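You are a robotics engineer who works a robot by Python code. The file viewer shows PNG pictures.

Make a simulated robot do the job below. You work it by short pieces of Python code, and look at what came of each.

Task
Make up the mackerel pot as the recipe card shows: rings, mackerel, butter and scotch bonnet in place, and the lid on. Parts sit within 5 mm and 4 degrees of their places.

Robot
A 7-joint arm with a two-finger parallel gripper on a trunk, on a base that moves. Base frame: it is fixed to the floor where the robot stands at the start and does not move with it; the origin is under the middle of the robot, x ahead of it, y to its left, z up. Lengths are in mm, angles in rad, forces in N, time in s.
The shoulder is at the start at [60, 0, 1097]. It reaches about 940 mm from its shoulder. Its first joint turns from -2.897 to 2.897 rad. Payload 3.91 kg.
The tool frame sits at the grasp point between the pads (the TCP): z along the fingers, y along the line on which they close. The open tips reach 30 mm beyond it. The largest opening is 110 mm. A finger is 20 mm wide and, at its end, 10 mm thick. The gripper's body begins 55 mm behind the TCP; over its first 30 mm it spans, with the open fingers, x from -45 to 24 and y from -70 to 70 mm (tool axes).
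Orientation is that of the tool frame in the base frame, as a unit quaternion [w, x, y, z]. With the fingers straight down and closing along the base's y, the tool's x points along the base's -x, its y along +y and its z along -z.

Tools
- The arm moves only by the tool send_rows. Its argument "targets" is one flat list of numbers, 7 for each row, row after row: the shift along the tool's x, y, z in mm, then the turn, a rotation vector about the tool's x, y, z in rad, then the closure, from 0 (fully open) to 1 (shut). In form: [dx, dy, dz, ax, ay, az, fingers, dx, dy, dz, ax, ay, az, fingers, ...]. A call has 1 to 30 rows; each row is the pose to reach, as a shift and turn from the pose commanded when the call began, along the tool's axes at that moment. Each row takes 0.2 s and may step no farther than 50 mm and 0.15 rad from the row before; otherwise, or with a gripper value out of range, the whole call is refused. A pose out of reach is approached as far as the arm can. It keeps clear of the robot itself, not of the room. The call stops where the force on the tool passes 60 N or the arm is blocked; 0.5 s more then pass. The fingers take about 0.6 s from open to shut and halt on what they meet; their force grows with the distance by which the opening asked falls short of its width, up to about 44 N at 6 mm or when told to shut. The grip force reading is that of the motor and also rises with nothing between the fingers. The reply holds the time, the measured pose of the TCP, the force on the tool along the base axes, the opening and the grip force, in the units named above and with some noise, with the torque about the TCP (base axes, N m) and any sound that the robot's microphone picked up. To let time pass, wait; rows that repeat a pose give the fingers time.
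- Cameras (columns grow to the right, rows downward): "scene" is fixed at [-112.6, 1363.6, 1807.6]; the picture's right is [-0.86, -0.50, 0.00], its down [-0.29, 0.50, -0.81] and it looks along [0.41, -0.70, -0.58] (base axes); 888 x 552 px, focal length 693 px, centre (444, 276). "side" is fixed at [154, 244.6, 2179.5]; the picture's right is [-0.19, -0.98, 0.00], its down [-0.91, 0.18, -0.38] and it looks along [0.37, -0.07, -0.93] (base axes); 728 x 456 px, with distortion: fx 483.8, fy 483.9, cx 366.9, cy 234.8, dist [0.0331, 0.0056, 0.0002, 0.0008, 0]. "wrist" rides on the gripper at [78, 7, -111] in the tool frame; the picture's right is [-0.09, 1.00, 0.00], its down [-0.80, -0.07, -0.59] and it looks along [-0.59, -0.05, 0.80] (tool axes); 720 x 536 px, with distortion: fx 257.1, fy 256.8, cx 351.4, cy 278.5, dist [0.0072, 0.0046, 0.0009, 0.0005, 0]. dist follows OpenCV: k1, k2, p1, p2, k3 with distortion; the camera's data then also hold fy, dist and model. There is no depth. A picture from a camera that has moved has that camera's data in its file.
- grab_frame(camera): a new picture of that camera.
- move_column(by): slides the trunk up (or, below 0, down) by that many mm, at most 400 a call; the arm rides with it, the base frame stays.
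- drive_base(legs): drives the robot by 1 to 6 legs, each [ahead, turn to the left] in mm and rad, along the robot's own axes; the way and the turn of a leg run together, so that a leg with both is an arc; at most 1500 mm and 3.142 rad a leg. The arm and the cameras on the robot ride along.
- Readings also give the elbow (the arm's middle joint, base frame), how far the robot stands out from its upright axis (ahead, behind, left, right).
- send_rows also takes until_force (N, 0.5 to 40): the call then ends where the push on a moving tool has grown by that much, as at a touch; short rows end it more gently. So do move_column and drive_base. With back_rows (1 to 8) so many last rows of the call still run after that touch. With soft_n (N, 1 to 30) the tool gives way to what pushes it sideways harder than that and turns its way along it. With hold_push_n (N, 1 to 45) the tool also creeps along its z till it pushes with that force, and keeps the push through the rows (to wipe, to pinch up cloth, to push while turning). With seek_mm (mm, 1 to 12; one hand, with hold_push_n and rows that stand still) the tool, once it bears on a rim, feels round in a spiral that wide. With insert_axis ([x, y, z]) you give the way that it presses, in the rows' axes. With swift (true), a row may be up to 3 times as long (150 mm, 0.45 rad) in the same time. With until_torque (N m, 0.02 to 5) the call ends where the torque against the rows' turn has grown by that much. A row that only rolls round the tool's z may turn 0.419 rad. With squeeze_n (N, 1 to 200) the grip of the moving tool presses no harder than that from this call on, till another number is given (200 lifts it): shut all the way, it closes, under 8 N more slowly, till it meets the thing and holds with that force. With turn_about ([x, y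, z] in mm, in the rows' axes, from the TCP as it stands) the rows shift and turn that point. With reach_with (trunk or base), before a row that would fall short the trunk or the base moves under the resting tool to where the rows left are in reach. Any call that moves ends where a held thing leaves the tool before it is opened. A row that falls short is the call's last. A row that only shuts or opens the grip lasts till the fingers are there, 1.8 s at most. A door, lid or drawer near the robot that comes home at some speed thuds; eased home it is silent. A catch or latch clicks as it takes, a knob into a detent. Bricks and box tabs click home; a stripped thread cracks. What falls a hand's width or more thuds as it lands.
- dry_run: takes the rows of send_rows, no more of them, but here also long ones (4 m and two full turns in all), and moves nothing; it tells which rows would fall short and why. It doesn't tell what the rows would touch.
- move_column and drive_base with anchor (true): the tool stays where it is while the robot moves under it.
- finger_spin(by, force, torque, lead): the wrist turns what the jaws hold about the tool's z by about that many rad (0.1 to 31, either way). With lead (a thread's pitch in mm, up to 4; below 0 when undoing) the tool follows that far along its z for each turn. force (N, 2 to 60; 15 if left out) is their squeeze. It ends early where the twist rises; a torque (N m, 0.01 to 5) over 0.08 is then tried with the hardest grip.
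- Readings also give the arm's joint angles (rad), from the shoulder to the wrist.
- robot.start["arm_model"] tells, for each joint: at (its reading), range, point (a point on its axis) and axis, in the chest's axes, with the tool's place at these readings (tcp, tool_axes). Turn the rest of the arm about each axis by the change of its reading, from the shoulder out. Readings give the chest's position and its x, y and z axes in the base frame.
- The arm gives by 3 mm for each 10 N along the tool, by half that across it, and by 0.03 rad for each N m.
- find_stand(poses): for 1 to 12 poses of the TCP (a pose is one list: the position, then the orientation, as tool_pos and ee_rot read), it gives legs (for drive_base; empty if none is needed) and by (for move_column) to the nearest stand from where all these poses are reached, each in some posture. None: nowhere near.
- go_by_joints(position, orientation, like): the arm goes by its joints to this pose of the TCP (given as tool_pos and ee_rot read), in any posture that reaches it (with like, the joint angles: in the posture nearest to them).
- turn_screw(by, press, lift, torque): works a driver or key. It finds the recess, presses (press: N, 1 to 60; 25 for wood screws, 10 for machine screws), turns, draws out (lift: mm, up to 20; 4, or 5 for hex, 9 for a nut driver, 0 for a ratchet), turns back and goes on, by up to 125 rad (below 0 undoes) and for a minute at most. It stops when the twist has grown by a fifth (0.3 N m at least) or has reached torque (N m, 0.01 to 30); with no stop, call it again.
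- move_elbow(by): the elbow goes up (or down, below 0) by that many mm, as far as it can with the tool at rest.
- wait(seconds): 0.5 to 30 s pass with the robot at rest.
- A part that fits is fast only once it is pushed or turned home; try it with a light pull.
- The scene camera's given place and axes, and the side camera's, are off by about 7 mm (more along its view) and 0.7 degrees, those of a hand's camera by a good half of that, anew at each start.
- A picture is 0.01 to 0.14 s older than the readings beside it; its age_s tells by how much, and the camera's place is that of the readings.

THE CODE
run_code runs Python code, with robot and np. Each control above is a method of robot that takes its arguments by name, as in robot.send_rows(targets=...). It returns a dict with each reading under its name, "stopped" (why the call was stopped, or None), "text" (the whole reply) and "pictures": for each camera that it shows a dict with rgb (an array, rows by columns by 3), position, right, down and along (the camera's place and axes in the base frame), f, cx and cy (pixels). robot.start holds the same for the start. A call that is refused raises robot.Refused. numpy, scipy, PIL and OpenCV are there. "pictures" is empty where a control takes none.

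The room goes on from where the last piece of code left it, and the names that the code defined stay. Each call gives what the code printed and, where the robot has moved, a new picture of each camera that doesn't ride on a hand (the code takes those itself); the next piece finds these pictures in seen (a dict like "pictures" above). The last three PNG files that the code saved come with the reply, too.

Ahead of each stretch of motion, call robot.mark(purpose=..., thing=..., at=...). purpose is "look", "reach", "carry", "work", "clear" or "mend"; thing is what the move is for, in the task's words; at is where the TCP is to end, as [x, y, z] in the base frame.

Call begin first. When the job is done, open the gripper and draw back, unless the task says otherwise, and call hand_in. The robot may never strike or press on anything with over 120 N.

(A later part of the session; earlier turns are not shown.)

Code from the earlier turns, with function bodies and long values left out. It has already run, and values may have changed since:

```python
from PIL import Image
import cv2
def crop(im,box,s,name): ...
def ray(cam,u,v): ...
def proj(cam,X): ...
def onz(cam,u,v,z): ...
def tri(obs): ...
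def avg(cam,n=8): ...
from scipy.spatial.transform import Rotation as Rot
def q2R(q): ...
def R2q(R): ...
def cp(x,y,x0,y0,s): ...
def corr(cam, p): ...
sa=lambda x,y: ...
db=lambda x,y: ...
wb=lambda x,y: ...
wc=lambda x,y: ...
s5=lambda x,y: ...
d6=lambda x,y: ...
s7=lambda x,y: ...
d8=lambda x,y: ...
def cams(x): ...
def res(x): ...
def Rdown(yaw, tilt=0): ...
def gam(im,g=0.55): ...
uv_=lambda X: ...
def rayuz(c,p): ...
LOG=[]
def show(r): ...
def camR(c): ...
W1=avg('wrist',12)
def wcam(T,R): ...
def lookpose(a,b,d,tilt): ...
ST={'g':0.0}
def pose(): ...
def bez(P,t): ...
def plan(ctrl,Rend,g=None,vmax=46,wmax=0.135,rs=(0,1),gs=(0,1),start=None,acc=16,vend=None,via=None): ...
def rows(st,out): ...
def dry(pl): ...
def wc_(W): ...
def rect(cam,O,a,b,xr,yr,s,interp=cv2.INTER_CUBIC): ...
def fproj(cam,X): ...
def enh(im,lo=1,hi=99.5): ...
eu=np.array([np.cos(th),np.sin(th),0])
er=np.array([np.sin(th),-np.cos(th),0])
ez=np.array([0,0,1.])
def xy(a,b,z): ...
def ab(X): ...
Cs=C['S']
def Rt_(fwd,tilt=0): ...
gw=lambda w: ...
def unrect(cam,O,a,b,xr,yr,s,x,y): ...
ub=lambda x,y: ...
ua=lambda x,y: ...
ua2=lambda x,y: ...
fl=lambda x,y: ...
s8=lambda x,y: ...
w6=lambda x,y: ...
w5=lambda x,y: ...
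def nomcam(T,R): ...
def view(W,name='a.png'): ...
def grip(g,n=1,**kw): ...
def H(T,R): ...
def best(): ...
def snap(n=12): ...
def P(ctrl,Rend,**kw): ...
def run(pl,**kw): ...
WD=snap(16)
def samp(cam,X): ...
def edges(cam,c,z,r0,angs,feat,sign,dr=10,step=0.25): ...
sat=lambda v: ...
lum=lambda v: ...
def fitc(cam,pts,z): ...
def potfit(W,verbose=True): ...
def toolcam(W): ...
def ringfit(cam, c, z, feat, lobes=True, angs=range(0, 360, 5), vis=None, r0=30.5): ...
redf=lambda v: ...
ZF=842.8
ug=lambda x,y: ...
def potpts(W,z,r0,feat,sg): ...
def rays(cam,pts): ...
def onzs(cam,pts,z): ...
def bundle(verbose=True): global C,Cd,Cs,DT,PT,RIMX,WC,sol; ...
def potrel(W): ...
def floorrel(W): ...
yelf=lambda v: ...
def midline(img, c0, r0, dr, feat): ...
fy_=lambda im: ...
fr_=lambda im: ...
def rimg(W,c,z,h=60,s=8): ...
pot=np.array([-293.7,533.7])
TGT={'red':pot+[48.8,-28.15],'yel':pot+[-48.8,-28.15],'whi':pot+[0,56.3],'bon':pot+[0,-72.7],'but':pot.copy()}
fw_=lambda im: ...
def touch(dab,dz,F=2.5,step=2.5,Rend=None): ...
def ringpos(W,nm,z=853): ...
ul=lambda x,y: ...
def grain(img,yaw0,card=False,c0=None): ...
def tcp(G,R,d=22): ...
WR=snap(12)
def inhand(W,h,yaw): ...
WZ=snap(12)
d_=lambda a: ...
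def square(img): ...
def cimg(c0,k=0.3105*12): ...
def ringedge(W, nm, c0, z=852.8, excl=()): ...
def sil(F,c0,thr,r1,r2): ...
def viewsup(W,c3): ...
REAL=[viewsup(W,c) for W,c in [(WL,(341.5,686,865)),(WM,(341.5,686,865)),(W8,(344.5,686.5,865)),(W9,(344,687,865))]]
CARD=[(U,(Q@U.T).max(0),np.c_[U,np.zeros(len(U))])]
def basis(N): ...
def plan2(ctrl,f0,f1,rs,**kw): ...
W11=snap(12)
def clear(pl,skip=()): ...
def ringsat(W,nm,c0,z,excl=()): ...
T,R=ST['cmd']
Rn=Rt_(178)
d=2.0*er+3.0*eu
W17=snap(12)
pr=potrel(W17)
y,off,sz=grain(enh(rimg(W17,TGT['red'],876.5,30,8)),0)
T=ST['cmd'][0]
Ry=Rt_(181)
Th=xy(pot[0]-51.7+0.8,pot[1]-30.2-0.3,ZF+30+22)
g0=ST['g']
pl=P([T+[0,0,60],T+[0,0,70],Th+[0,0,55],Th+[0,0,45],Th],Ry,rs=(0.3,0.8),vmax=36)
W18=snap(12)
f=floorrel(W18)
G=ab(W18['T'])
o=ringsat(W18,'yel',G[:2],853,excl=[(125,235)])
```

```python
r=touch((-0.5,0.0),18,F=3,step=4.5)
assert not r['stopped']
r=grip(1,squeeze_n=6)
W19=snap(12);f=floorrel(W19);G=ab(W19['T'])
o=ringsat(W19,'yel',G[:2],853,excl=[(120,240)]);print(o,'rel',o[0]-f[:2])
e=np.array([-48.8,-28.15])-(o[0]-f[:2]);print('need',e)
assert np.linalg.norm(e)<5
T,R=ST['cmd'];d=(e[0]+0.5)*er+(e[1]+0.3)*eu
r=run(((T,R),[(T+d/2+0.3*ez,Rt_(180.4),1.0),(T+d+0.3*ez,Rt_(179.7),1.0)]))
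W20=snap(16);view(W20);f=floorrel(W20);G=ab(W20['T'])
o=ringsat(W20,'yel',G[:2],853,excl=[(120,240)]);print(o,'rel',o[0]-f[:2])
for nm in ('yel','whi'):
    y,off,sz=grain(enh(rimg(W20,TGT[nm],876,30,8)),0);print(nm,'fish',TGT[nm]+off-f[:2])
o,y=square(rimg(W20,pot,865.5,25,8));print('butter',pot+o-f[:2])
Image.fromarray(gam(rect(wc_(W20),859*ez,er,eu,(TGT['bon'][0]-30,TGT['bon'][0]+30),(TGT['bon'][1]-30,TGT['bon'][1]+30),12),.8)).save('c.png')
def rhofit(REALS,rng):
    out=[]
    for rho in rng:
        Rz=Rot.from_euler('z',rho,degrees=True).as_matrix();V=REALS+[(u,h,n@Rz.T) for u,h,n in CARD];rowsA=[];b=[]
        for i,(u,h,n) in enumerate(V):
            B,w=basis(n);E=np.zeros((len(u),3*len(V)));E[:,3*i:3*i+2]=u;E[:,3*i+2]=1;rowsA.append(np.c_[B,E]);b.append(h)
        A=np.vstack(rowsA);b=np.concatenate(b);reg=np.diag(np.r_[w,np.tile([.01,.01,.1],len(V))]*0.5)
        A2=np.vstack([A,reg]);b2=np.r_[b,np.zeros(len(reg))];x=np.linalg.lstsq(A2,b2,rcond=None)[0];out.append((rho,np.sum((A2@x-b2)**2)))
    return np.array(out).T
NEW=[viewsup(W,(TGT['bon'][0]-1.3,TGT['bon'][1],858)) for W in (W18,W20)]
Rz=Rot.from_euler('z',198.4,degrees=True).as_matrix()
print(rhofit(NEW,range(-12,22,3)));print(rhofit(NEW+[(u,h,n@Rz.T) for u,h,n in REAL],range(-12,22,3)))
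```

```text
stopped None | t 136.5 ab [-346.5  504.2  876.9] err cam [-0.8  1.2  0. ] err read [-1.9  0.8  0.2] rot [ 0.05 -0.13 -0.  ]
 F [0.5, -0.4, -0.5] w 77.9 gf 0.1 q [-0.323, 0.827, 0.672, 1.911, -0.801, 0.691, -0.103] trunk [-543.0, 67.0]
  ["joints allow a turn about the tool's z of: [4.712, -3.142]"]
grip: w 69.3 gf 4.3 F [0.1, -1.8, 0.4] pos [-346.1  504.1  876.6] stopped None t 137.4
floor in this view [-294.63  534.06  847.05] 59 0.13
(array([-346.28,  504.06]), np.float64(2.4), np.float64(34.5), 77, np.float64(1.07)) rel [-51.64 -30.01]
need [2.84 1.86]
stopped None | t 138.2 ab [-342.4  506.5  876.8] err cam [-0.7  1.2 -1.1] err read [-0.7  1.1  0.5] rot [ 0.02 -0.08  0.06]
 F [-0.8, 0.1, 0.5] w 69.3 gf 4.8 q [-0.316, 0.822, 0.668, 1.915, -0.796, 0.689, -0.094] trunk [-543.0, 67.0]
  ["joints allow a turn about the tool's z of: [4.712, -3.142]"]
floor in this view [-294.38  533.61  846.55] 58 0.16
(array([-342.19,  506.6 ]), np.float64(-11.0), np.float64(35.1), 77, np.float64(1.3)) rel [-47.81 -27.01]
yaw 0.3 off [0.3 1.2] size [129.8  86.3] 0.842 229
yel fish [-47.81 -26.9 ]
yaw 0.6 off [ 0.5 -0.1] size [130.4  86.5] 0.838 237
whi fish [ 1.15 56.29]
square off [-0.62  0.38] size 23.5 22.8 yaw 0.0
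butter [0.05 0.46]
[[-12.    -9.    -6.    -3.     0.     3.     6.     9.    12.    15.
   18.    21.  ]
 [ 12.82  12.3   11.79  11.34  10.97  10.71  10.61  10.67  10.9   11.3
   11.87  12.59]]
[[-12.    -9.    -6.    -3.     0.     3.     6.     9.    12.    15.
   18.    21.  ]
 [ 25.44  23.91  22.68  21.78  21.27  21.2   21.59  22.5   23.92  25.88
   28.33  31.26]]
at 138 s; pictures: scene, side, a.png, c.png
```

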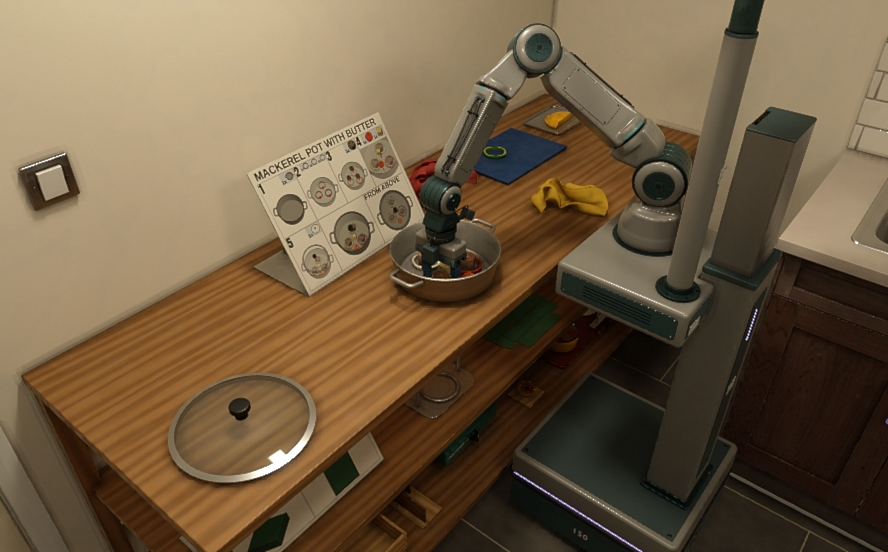

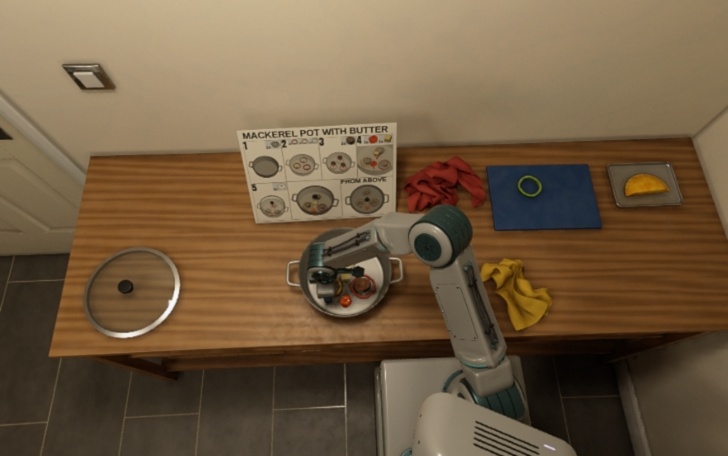

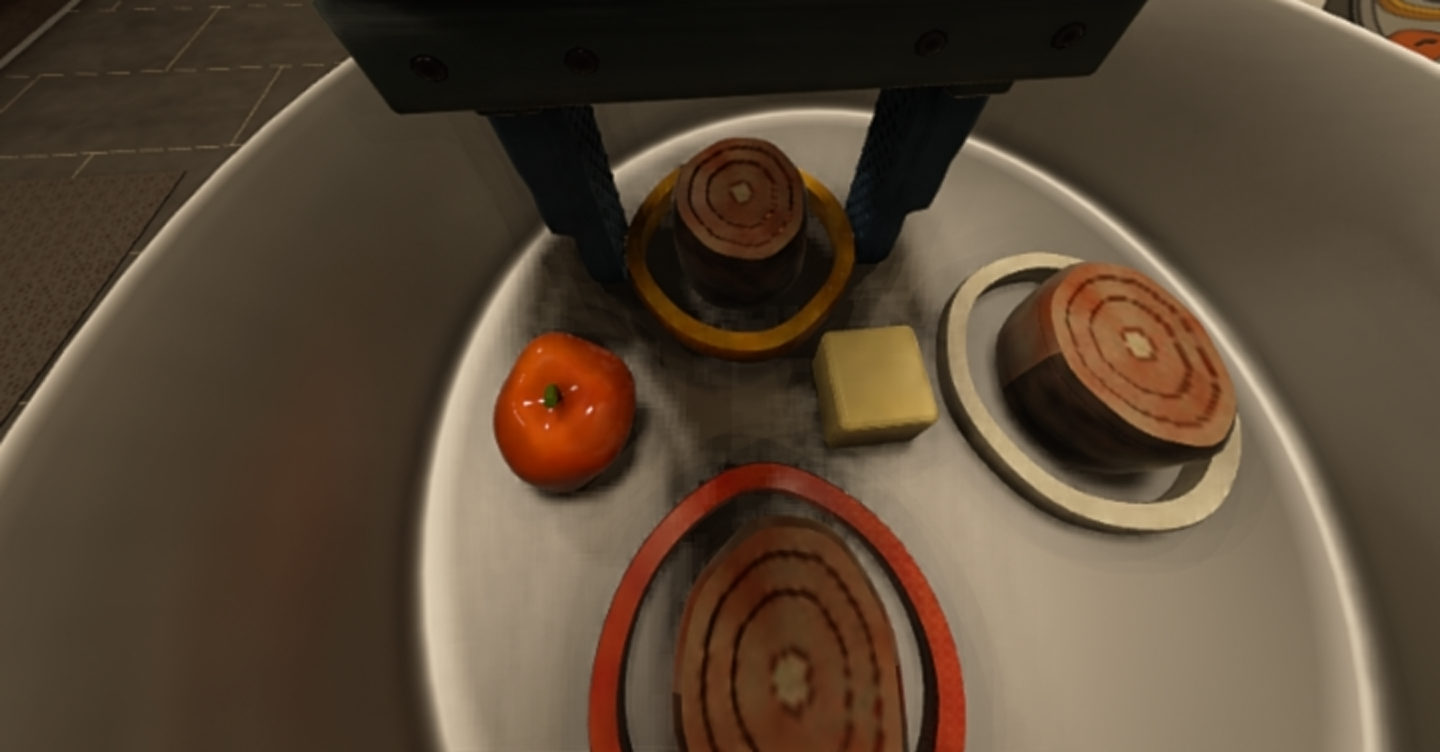

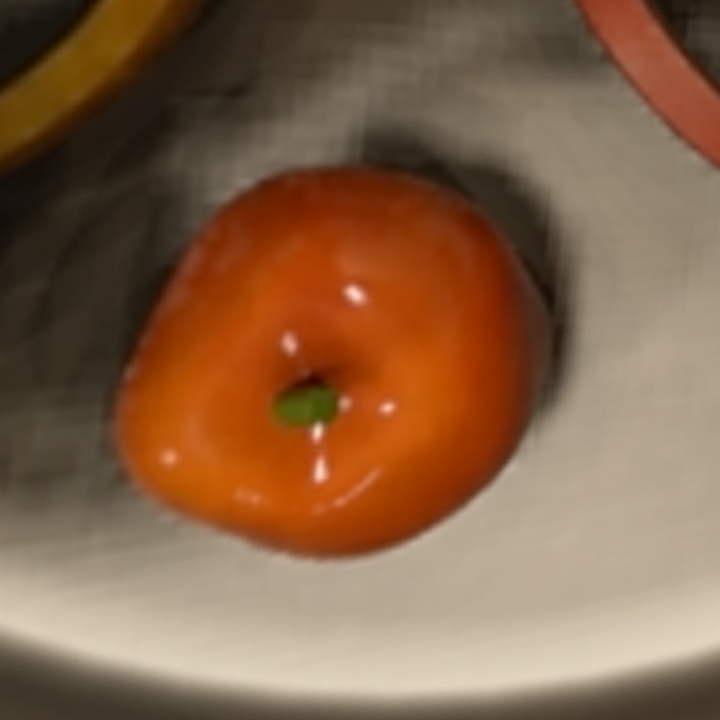

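```python
Image.fromarray(np.hstack([gam(rect(toolcam(W),np.array([0,0,23.5]),np.array([1.,0,0]),np.array([0,-1.,0]),(-45,45),(-45,45),7),.6) for W in (W19,W20)])).save('c.png')
def floormap(cam,s=0.25):
    im=gam(rect(cam,np.zeros(3),er,eu,(-1700,700),(-1100,500),s),.55).copy()
    for a in range(-1500,700,500): cv2.line(im,(int((a+1700)*s),0),(int((a+1700)*s),im.shape[0]),(0,255,255),1);cv2.putText(im,str(a),(int((a+1700)*s)+2,12),0,.4,(0,255,255))
    for b in range(-1000,500,500): cv2.line(im,(0,int((500-b)*s)),(im.shape[1],int((500-b)*s)),(0,255,255),1);cv2.putText(im,str(b),(2,int((500-b)*s)-3),0,.4,(0,255,255))
    return im
S20=avg('scene');D20=avg('side')
ms=[floormap(c) for c in [wc_(WR),wc_(W18),wc_(WZ),wc_(WD),dict(Cs,rgb=S20['rgb']),wc_(W11)]]
Image.fromarray(np.vstack([np.hstack(ms[i:i+2]) for i in(0,2,4)])).save('a.png')
Image.fromarray(cv2.resize(gam(WR['rgb'][::-1,::-1][:420,:260],.5),None,fx=3,fy=3,interpolation=cv2.INTER_CUBIC)).save('b.png')
```

```text
at 138 s; pictures: c.png, a.png, b.png
```

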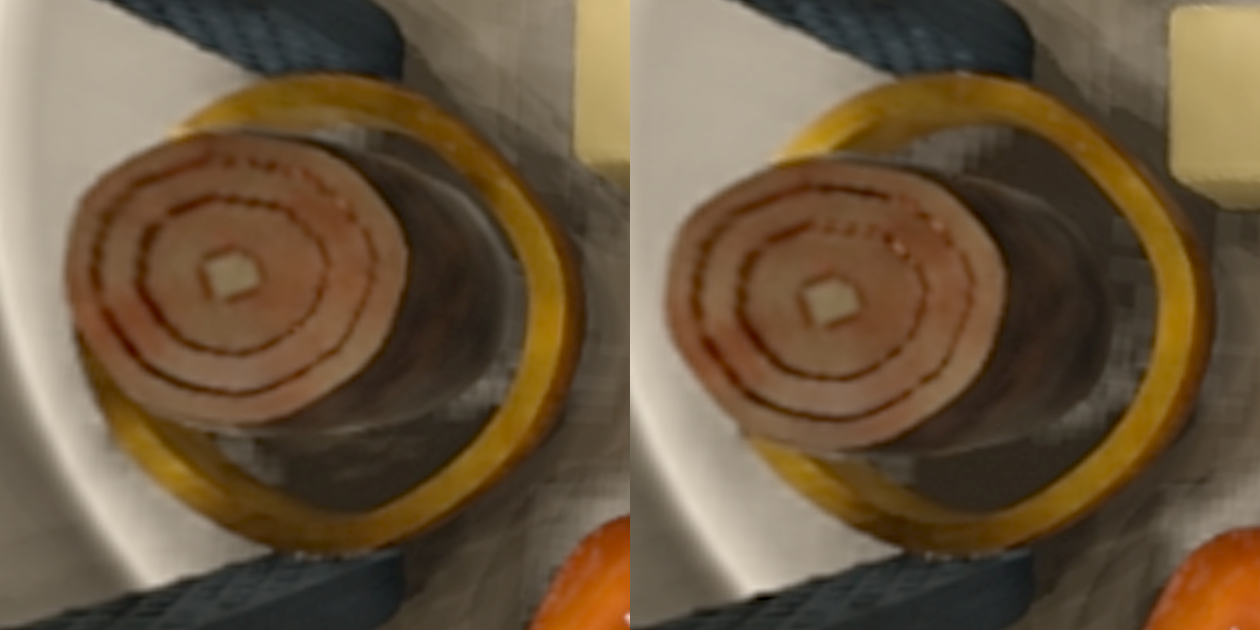

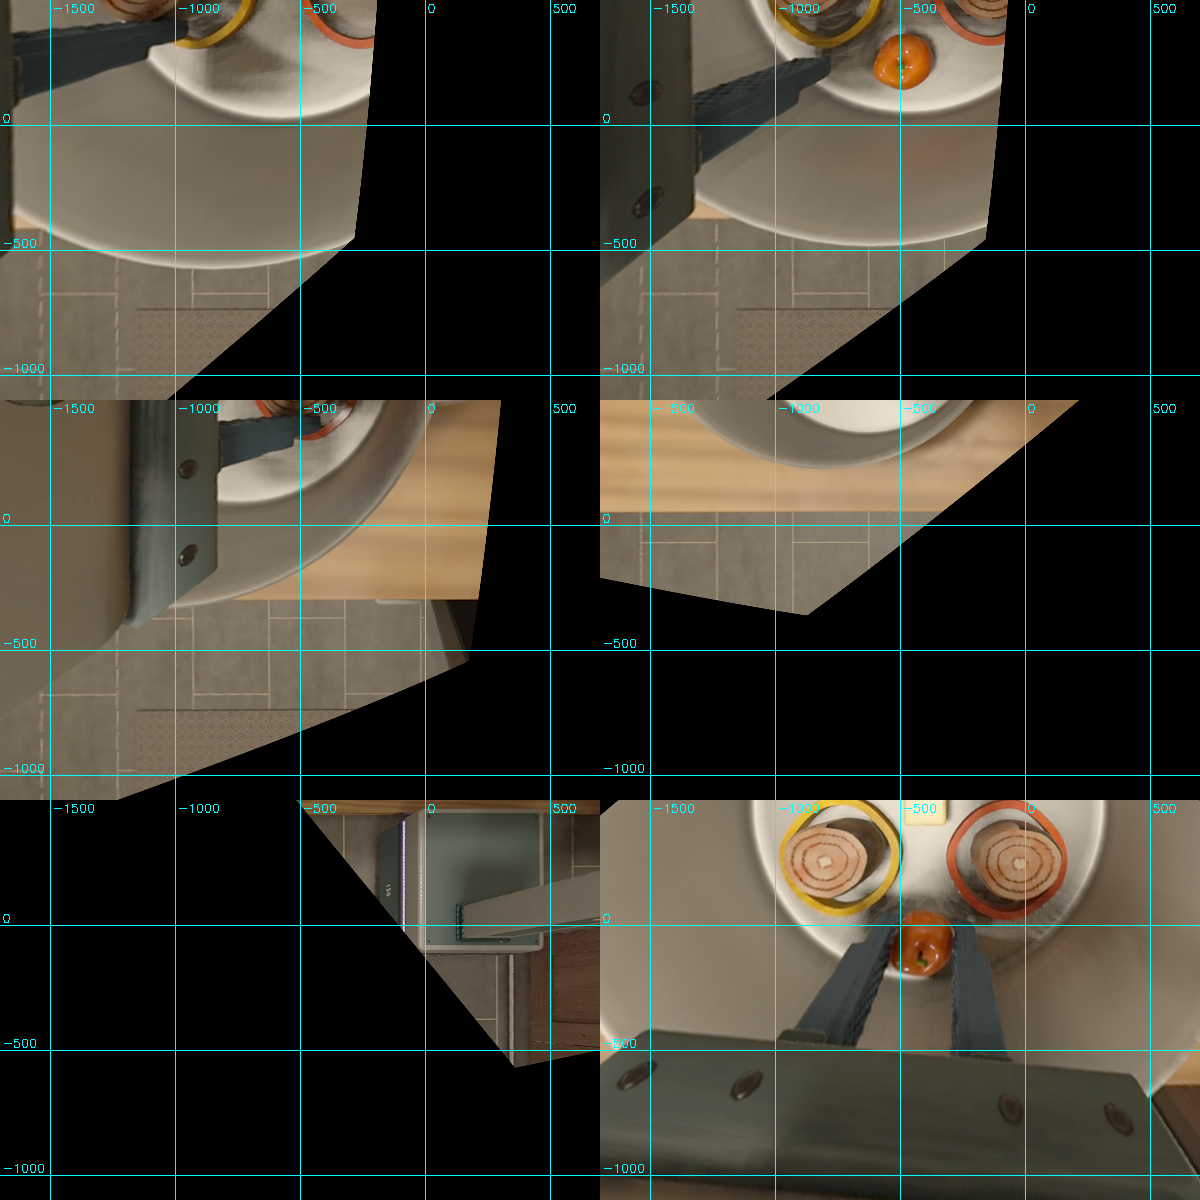

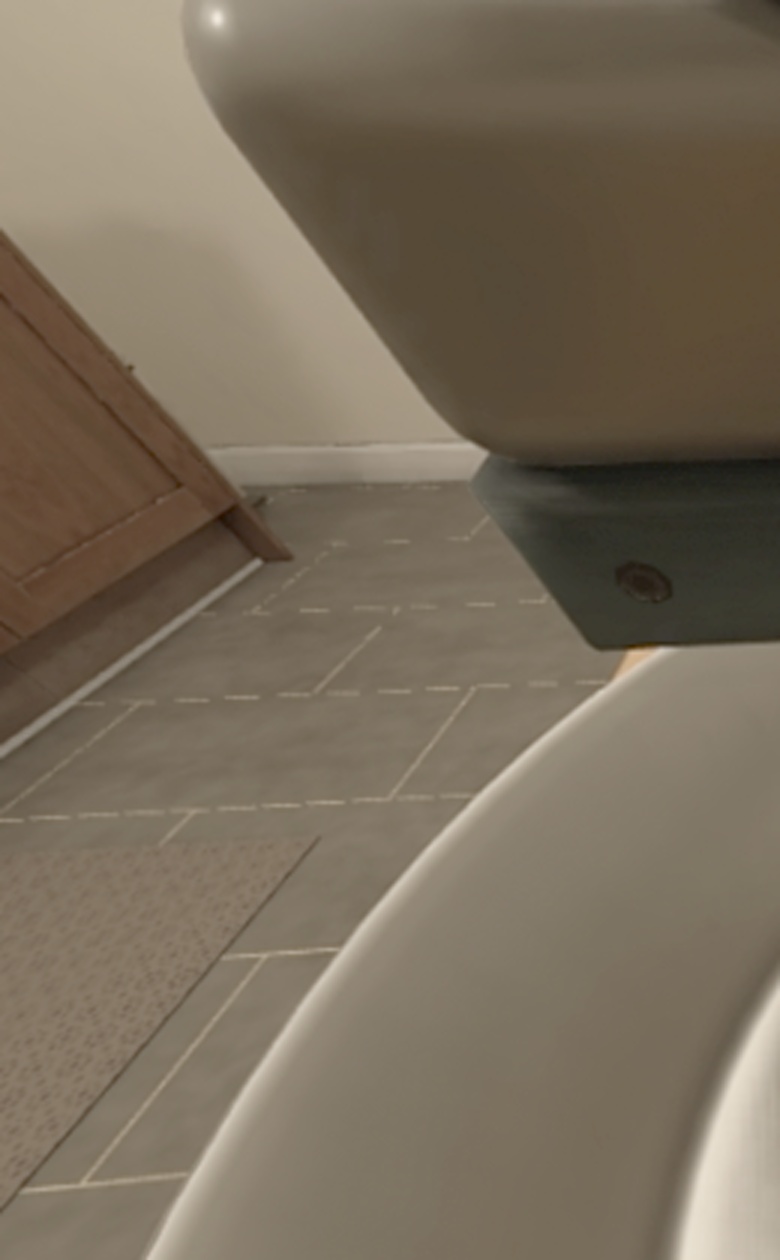

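```python
ch=np.array(LOG[-1]['chest position']);cx_=np.array(LOG[-1]['chest axes'][0]);p0=np.array([ch@er,ch@eu,np.arctan2(cx_@eu,cx_@er)]);print(p0,np.degrees(p0[2]),LOG[-1]['robot x, y, heading'])
print('cabinet',[ab(onz(Cs,*p,z)).round() for p,z in [((779,238),900),((888,275),900),((734,472),0)]])
crop(gam(S20['rgb'],.6),(690,200,888,552),3,'a.png')
edge=np.array([(x,y) for x in np.linspace(-250,250,11) for y in(-222,222)]+[(x,y) for x in(-250,250) for y in np.linspace(-222,222,11)])
def sim(legs,n=14):
    p=p0.copy();tr=[p.copy()]
    for L,t in legs:
        for i in range(n):
            h=p[2]+t/n/2;p=p+[L/n*np.cos(h),L/n*np.sin(h),t/n];tr.append(p.copy())
    return np.array(tr)
def clr(tr):
    c,s=np.cos(tr[:,2])[:,None],np.sin(tr[:,2])[:,None]
    A=tr[:,:1]+c*edge[:,0]-s*edge[:,1];B=tr[:,1:2]+s*edge[:,0]+c*edge[:,1]
    shelf=(388-B).min(1);da=268-A;db=B+30
    cab=np.where((da>0)&(db>0),np.hypot(da,db),np.maximum(da,db)).min(1)
    return shelf,cab,B.min()
lid=np.array([-890,519.])
def cost(x):
    legs=x.reshape(-1,2)*[100,1];tr=sim(legs);sh,cb,bm=clr(tr);e=tr[-1];s=e[:2]+60*np.array([np.cos(e[2]),np.sin(e[2])])
    lim=np.minimum(20+np.arange(len(tr))*4,40)
    pen=np.maximum(0,lim-sh).sum()+np.maximum(0,lim+10-cb).sum()+max(0,-690-bm)+max(0,np.linalg.norm(s-lid)-655)*3+max(0,np.linalg.norm(s-pot)-620)*3+max(0,1.75-e[2])*500+max(0,e[2]-3.0)*500
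    return np.abs(legs[:,0]).sum()+250*np.abs(legs[:,1]).sum()+10*pen
from scipy.optimize import differential_evolution
for nl,b in [(2,[(-8,-1),(-1.6,0),(0,9),(0,2.6)]),(3,[(-8,-1),(-1.6,0),(0,4),(0,2.6),(0,7),(-1,1)])]:
    o=differential_evolution(cost,b,seed=1,maxiter=120,popsize=14,tol=1e-3);legs=o.x.reshape(-1,2)*[100,1];tr=sim(legs);sh,cb,bm=clr(tr)
    print(legs,round(o.fun),'end',tr[-1,:2],np.degrees(tr[-1,2]),sh[5:].min(),cb.min(),bm)
```

```text
[ 13.59 118.11   1.57] 89.87885855127689 [113.2, -25.8, -0.147]
cabinet [array([259., -46., 900.]), array([ 258., -282.,  900.]), array([ 356., -126.,    0.])]
[[-702.04   -1.35]
 [ 572.54    2.59]] 3097 end [-369.13   37.19] 160.8401840986127 50.92232932555078 16.974203879735683 -679.4120237582163
[[-640.73   -1.58]
 [   0.55    1.76]
 [ 261.92    0.01]] 2601 end [-442.66  -28.32] 100.33505970871276 130.54376921188322 14.711775557394446 -620.6693815384056
at 138 s; pictures: a.png
```

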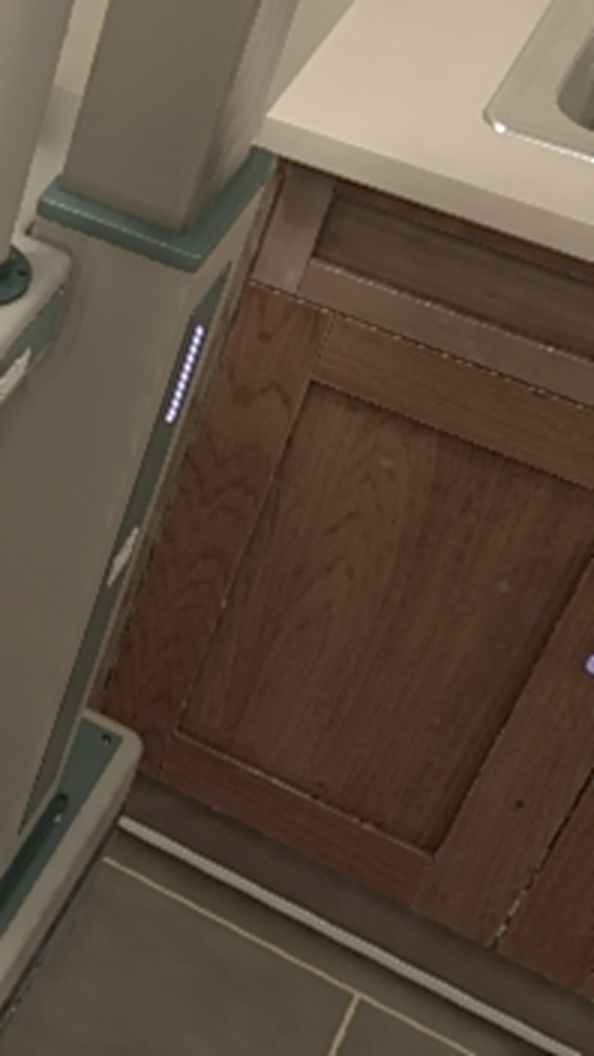

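```python
def clr(tr):
    c,s=np.cos(tr[:,2])[:,None],np.sin(tr[:,2])[:,None]
    A=tr[:,:1]+c*edge[:,0]-s*edge[:,1];B=tr[:,1:2]+s*edge[:,0]+c*edge[:,1]
    shelf=(388-B).min(1);da=259-A;db=B+44
    cab=np.where((da>0)&(db>0),np.hypot(da,db),np.maximum(da,db)).min(1)
    d=np.array([259,-44.])-tr[:,:2];lx=abs(d[:,0]*c[:,0]+d[:,1]*s[:,0])-250;ly=abs(-d[:,0]*s[:,0]+d[:,1]*c[:,0])-222
    cab=np.minimum(cab,np.where((lx>0)&(ly>0),np.hypot(lx,ly),np.maximum(lx,ly)))
    return shelf,cab,B.min()
def cost(x):
    legs=x.reshape(-1,2)*[100,1];tr=sim(legs,10);sh,cb,bm=clr(tr);e=tr[-1];s=e[:2]+60*np.array([np.cos(e[2]),np.sin(e[2])])
    i=np.arange(len(tr))
    pen=np.maximum(0,np.minimum(19+i*1.5,45)-sh).sum()+np.maximum(0,np.where(i<=20,np.minimum(22+i,27),50)-cb).sum()+max(0,-690-bm)+max(0,np.linalg.norm(s-lid)-650)*3+max(0,np.linalg.norm(s-pot)-600)*3+max(0,1.75-e[2])*500+max(0,e[2]-3.0)*500
    return np.abs(legs[:,0]).sum()+250*np.abs(legs[:,1]).sum()+10*pen
for b in ([(-4,-1),(-1.2,0),(-5,0),(-.8,.8),(0,9),(0,2.6)],[(-4,-1),(-1.2,0),(-5,0),(-.8,.8),(0,.01),(0,2.2),(0,7),(-.8,.8)]):
    o=differential_evolution(cost,b,seed=2,maxiter=200,popsize=14,tol=1e-3);legs=o.x.reshape(-1,2)*[100,1];tr=sim(legs);sh,cb,bm=clr(tr)
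    print(legs,round(o.fun),'end',tr[-1,:2],np.degrees(tr[-1,2]),sh[5:].min(),cb.min(),bm)
```

```text
[[-172.91   -0.53]
 [-202.52    0.69]
 [ 445.05    1.2 ]] 1424 end [-355.85   62.89] 167.65980937304442 43.68518025611047 23.750125632779856 -523.5807383422474
[[-115.78   -0.49]
 [-235.19    0.  ]
 [   0.05    1.38]
 [ 342.41    0.  ]] 1162 end [-392.15   13.49] 141.3547717879516 25.980495028162125 23.750125632779856 -534.8077426063334
at 138 s; pictures: none, as the robot has not moved
```

```python
for legs in ([[-125,-0.49],[-330,0],[150,1.25],[300,0.15]],[[-125,-0.49],[-300,0],[110,1.3],[300,0.08]],[[-120,-0.49],[-260,0],[60,1.38],[320,0]]):
    tr=sim(legs);sh,cb,bm=clr(tr);e=tr[-1];s=e[:2]+60*np.array([np.cos(e[2]),np.sin(e[2])])
    print(legs,'end',e[:2],round(np.degrees(e[2])),'shelf',sh[1:15].min().round(),sh[15:].min().round(),'cab',cb[:29].min().round(),cb[29:].min().round(),'back',bm.round(),'reach',np.linalg.norm(s-lid).round(),np.linalg.norm(s-pot).round())
T=ST['cmd'][0]
robot.mark(purpose='clear',thing='yellow ring',at=(T+[0,0,140]).tolist())
r=grip(gw(78))
pl=P([T+[0,0,70],T+[0,0,140]],ST['cmd'][1],g=gw(60),gs=(0.55,1))
r=run(pl)
W21=snap(16);view(W21);f=floorrel(W21)
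Image.fromarray(gam(rect(wc_(W21),852.8*ez,er,eu,(pot[0]-130,pot[0]+130),(pot[1]-130,pot[1]+130),5),.8)).save('b.png')
for nm in ('yel','red','whi'):
    y,off,sz=grain(enh(rimg(W21,TGT[nm],876,30,8)),0);print(nm,'fish err',off+pot-f[:2])
for nm in ('yel','red'):
    x=midline(rimg(W21,TGT[nm],852.8),(480,480),255,32,{'yel':fy_,'red':fr_}[nm]);o=ringsat(W21,nm,TGT[nm],852.8);print(nm,o,'err',o[0]-TGT[nm]+pot-f[:2])
o,y=square(rimg(W21,pot,865.5,25,8));print('butter',pot+o-f[:2])
```

```text
[[-125, -0.49], [-330, 0], [150, 1.25], [300, 0.15]] end [-412.97   48.13] 142 shelf 21.0 11.0 cab 24.0 114.0 back -618.0 reach 611.0 479.0
[[-125, -0.49], [-300, 0], [110, 1.3], [300, 0.08]] end [-399.44   33.3 ] 141 shelf 21.0 25.0 cab 24.0 97.0 back -592.0 reach 631.0 487.0
[[-120, -0.49], [-260, 0], [60, 1.38], [320, 0]] end [-397.44   29.99] 141 shelf 20.0 28.0 cab 24.0 71.0 back -551.0 reach 634.0 489.0
grip: w 78.1 gf 0.1 F [0.7, -0.3, 0.0] pos [-342.7  506.5  875.7] stopped None t 138.8
stopped None | t 140.5 ab [-342.5  506.4 1017.2] err cam [-0.5  1.   0.2] err read [-1.   1.1  0. ] rot [ 0.05 -0.16  0.08]
 F [0.5, 0.0, -0.1] w 62.3 gf 0.1 q [-0.159, 0.602, 0.888, 1.857, -0.571, 0.956, -0.264] trunk [-543.0, 67.0]
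  ["joints allow a turn about the tool's z of: [4.712, -3.142]"]
floor in this view [-294.66  534.15  848.43] 94 0.14
yaw 0.2 off [-0.5  1.6] size [130.2  87.4] 0.843 236
yel fish err [0.46 1.14]
yaw 0.1 off [-1.8  0.3] size [129.7  86.8] 0.849 233
red fish err [-0.8  -0.13]
yaw 0.3 off [0.  0.8] size [131.4  87.3] 0.839 235
whi fish err [1.   0.38]
r 256.8 c [ 1.4 10.9] h2 [ 0.2 -0.4] h3 [-0.8  1.1] h4 5.8 phase -1.2
yel (array([-342.09,  506.99]), np.float64(0.6), np.float64(35.0), 80, np.float64(1.3)) err [1.38 0.98]
r 256.8 c [-3.7 -5.7] h2 [-0.2  0.3] h3 [ 0.2 -0.5] h4 5.6 phase 0.7
red (array([-245.54,  504.9 ]), np.float64(0.3), np.float64(35.1), 120, np.float64(1.17)) err [ 0.32 -1.1 ]
square off [-1.11  0.7 ] size 23.6 23.0 yaw 0.9
butter [-0.14  0.25]
at 140 s; pictures: scene, side, a.png, b.png
```

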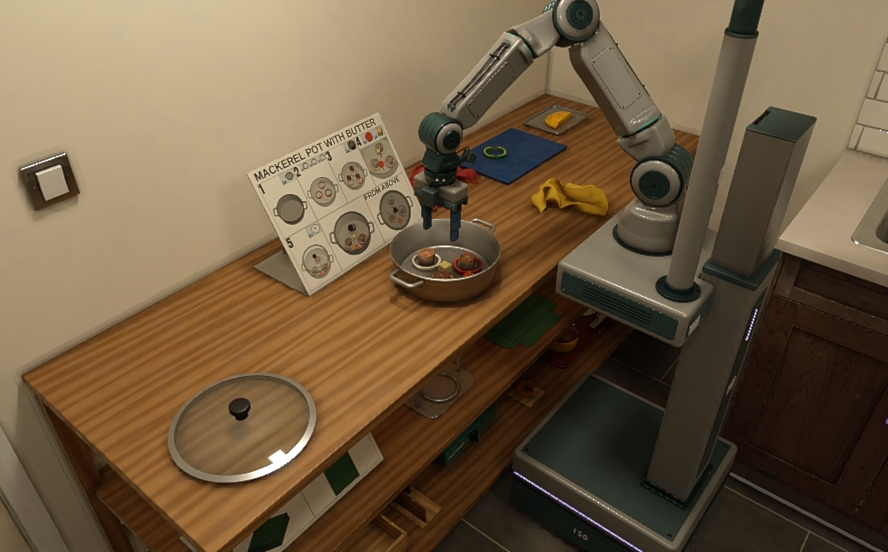

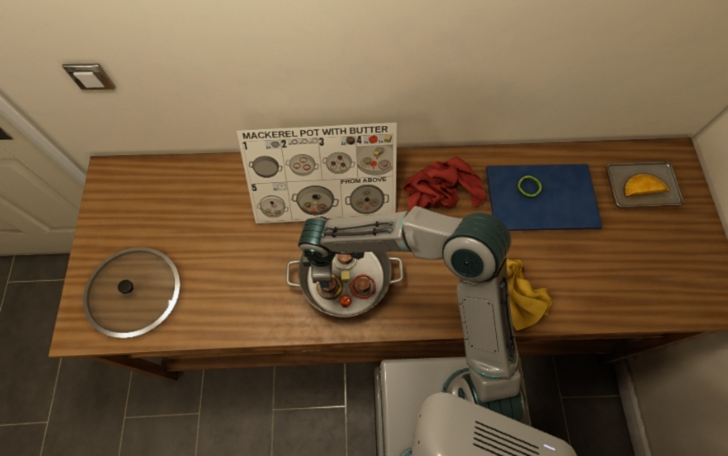

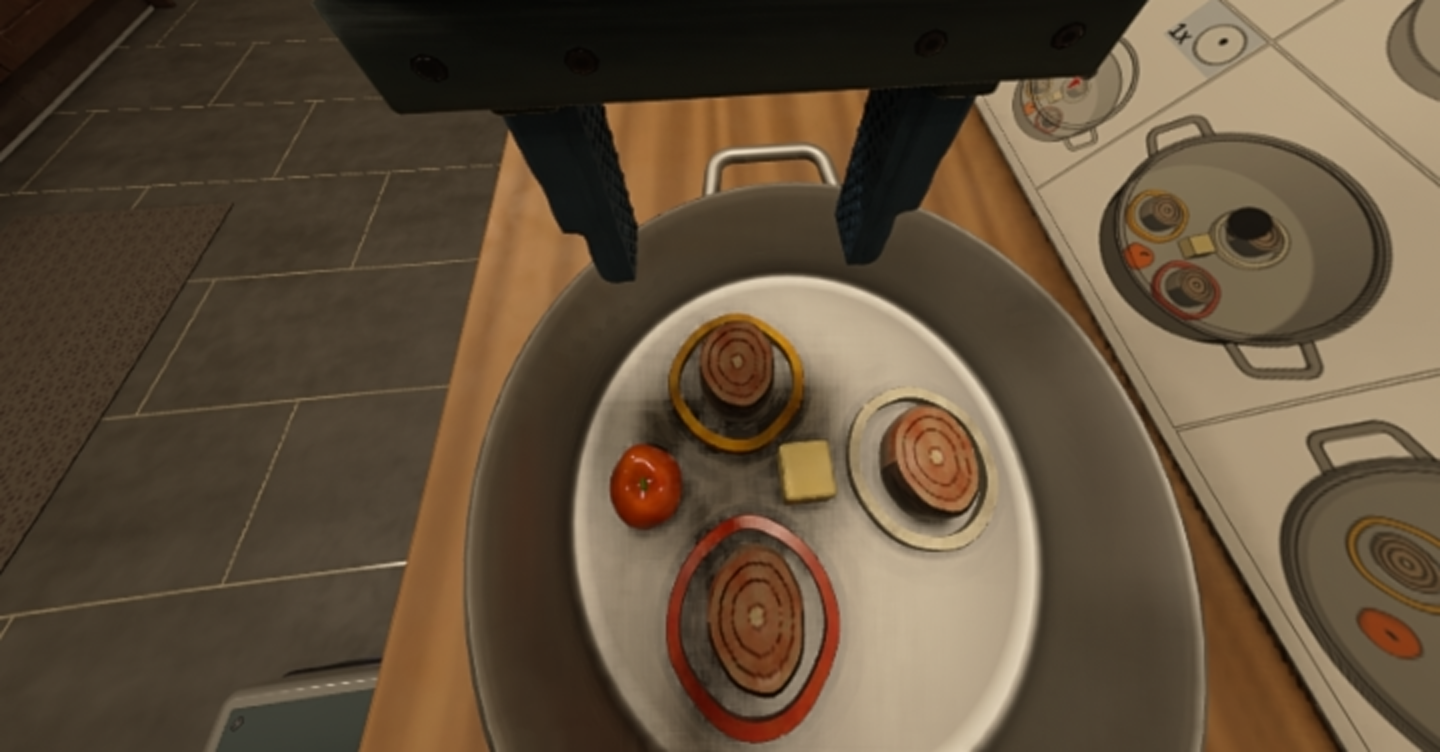

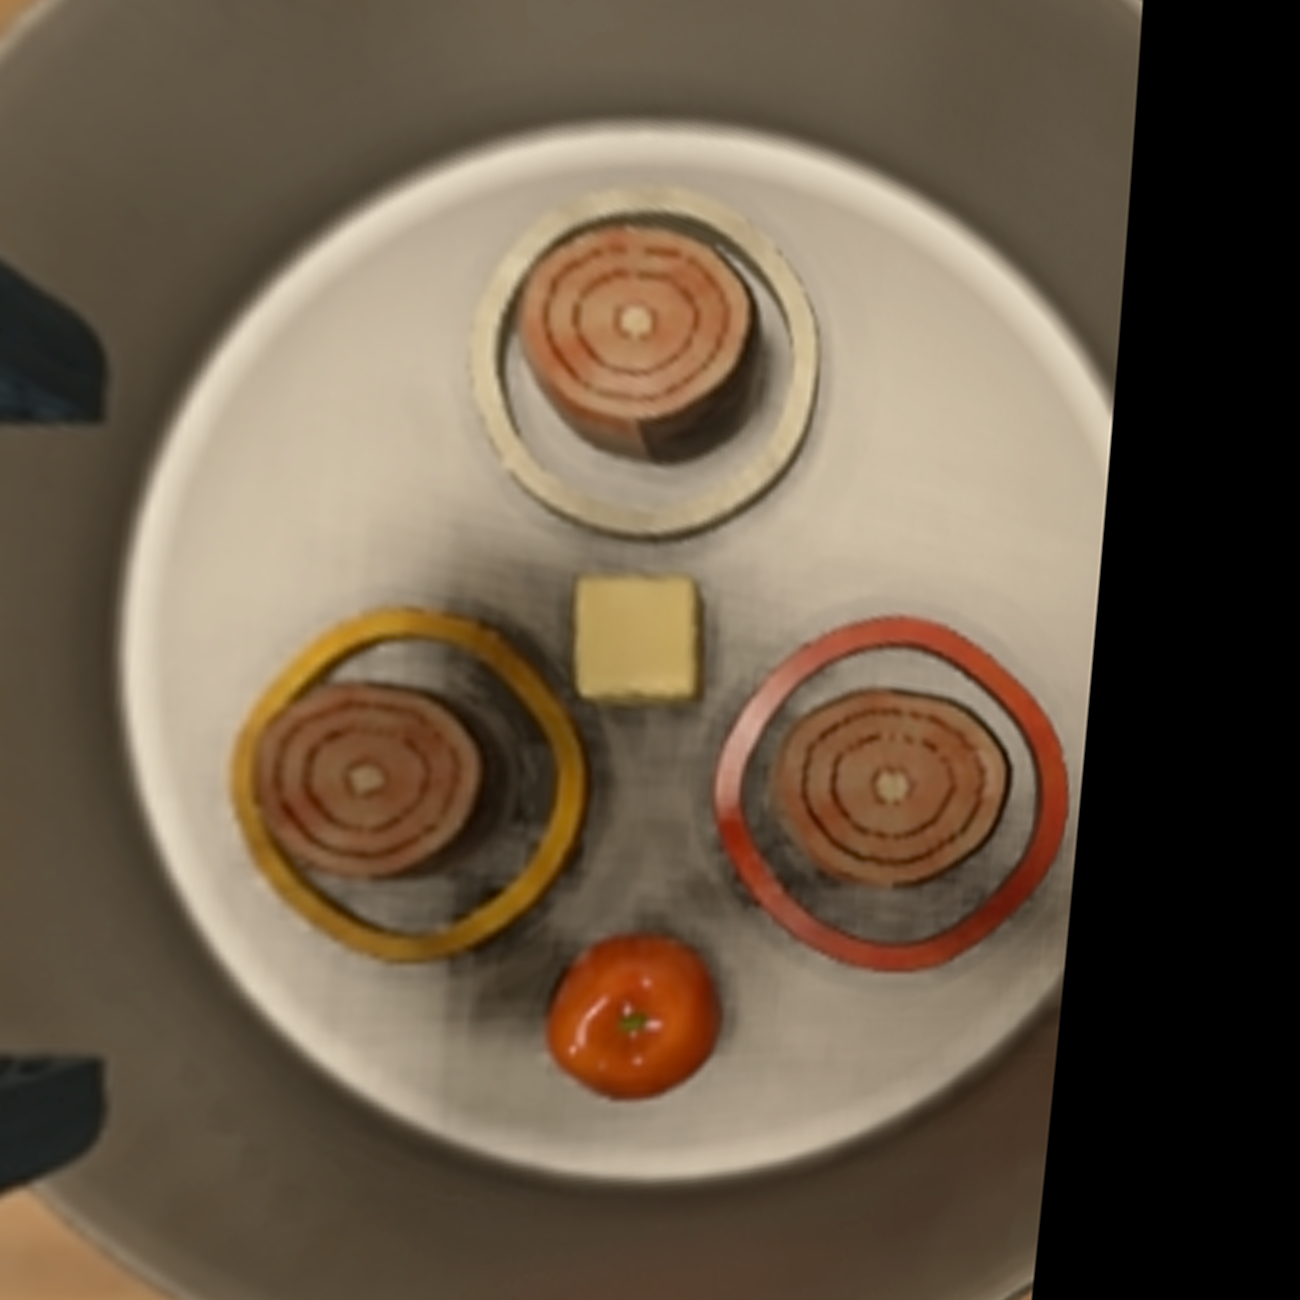

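```python
for r_ in LOG[::6]+[LOG[-1]]: print(r_['stands out'])
c=wc_(W21)
crop(gam(W21['rgb'][::-1,::-1],.5),(80,460,220,536),8,'a.png')
for z in (60,120,180,235): print(z,[ab(onz(c,*fl(*p),z)).round()[:2] for p in [(290,672),(380,661),(232,692),(380,672)]])
S21=avg('scene');crop(gam(S21['rgb'],.5),(500,400,760,552),5,'b.png')
crop(gam(W1['rgb'],.45),(340,0,470,130),7,'c.png')
```

```text
[290.0, 250.0, 258.0, 452.0]
[444.0, 250.0, 313.0, 258.0]
[445.0, 250.0, 439.0, 258.0]
[690.0, 250.0, 258.0, 416.0]
[681.0, 250.0, 258.0, 488.0]
[651.0, 250.0, 258.0, 326.0]
[769.0, 250.0, 258.0, 430.0]
[768.0, 250.0, 258.0, 449.0]
[625.0, 250.0, 258.0, 391.0]
[442.0, 250.0, 311.0, 258.0]
[441.0, 250.0, 409.0, 258.0]
[444.0, 250.0, 408.0, 258.0]
60 [array([-206., -170.]), array([-204.,  -42.]), array([-193., -243.]), array([-192.,  -38.])]
120 [array([-209., -132.]), array([-207.,  -12.]), array([-197., -201.]), array([-195.,   -8.])]
180 [array([-212.,  -95.]), array([-210.,   19.]), array([-201., -160.]), array([-199.,   22.])]
235 [array([-215.,  -61.]), array([-213.,   46.]), array([-205., -122.]), array([-203.,   50.])]
at 140 s; pictures: a.png, b.png, c.png
```

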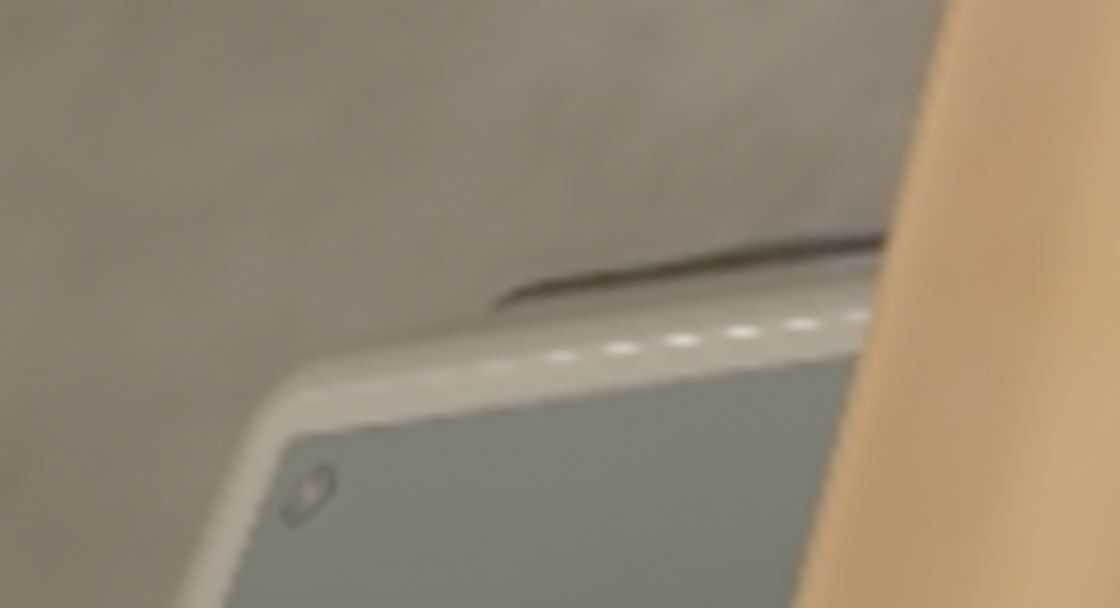

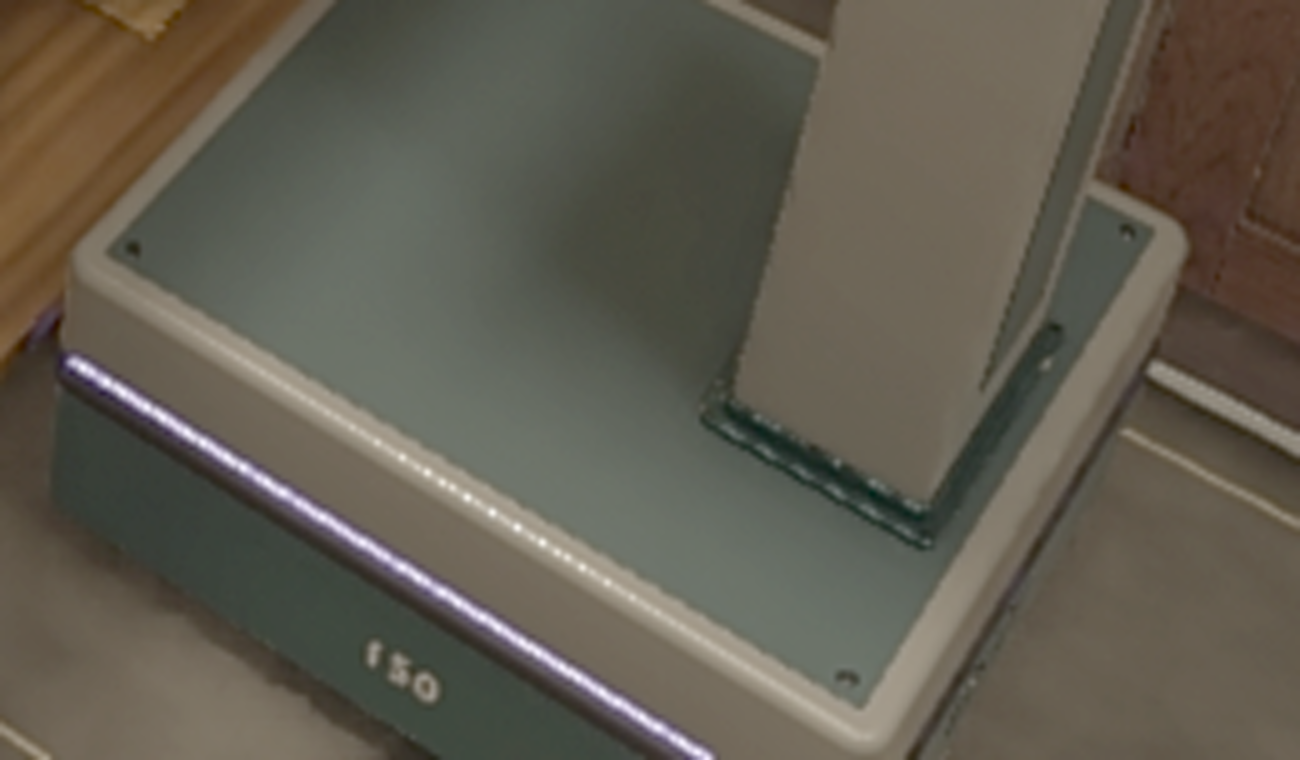

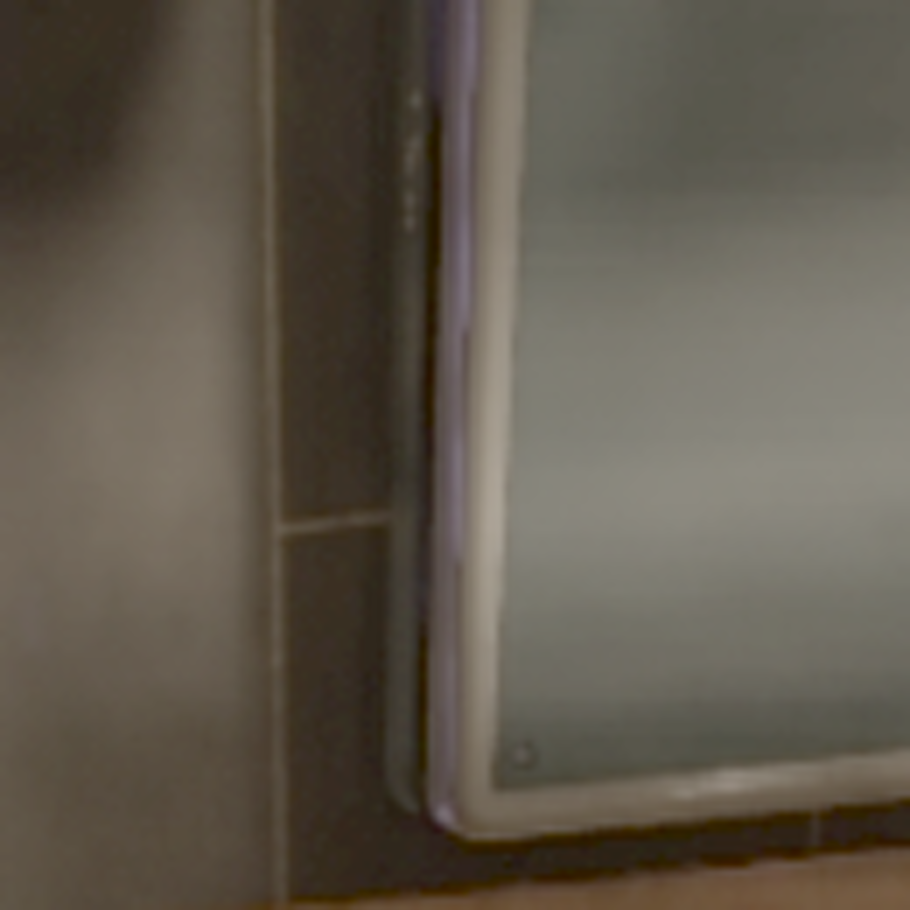

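```python
legs=[[-125,-0.49],[-295,0],[110,1.36],[290,0.08]]
tr=sim(legs);sh,cb,bm=clr(tr);e=tr[-1];s=e[:2]+60*np.array([np.cos(e[2]),np.sin(e[2])])
print('end',e[:2],round(np.degrees(e[2])),'shelf',sh[15:].min().round(),'cab',cb[4:].min().round(),'axle to corner',np.linalg.norm(tr[:,:2]-[259,-44],axis=1).min().round(),'reach',np.linalg.norm(s-lid).round(),np.linalg.norm(s-pot).round())
assert sh[15:].min()>35
robot.mark(purpose='reach',thing='lid',at=xy(-890,519,915).tolist())
r=robot.drive_base(legs=legs);show(r)
ch=np.array(r['chest position']);cx_=np.array(r['chest axes'][0]);print(ab(ch),np.degrees(np.arctan2(cx_@eu,cx_@er)))
```

```text
end [-403.59   16.5 ] 144 shelf 45.0 cab 41.0 axle to corner 271.0 reach 640.0 508.0
time: 149.0
tool_pos: [107.8, 931.4, 1018.1]
ee_rot: [-0.001, 0.924, -0.382, 0.0]
contact_force: [-0.2, 0.6, -0.2]
moment: [0.05, 0.0, 0.0]
gripper_width: 59.0
gripper_force: 0.1
joint angles: [-0.161, 0.602, 0.887, 1.857, -0.569, 0.956, -0.265]
elbow: [240.1, 659.1, 1396.3]
trunk travel left (down, up): [-544.0, 66.0]
robot x, y, heading: [89.2, 403.0, 0.788]
stands out: [443.0, 250.0, 408.0, 258.0]
chest position: [85.4, 405.6, 1098.6]
chest axes: [[0.7052, 0.709, 0.0003], [-0.709, 0.7052, -0.0002], [-0.0004, -0.0001, 1.0]]
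[-413.77   24.51 1098.6 ] 143.65395519597863
at 149 s; pictures: scene, side
```

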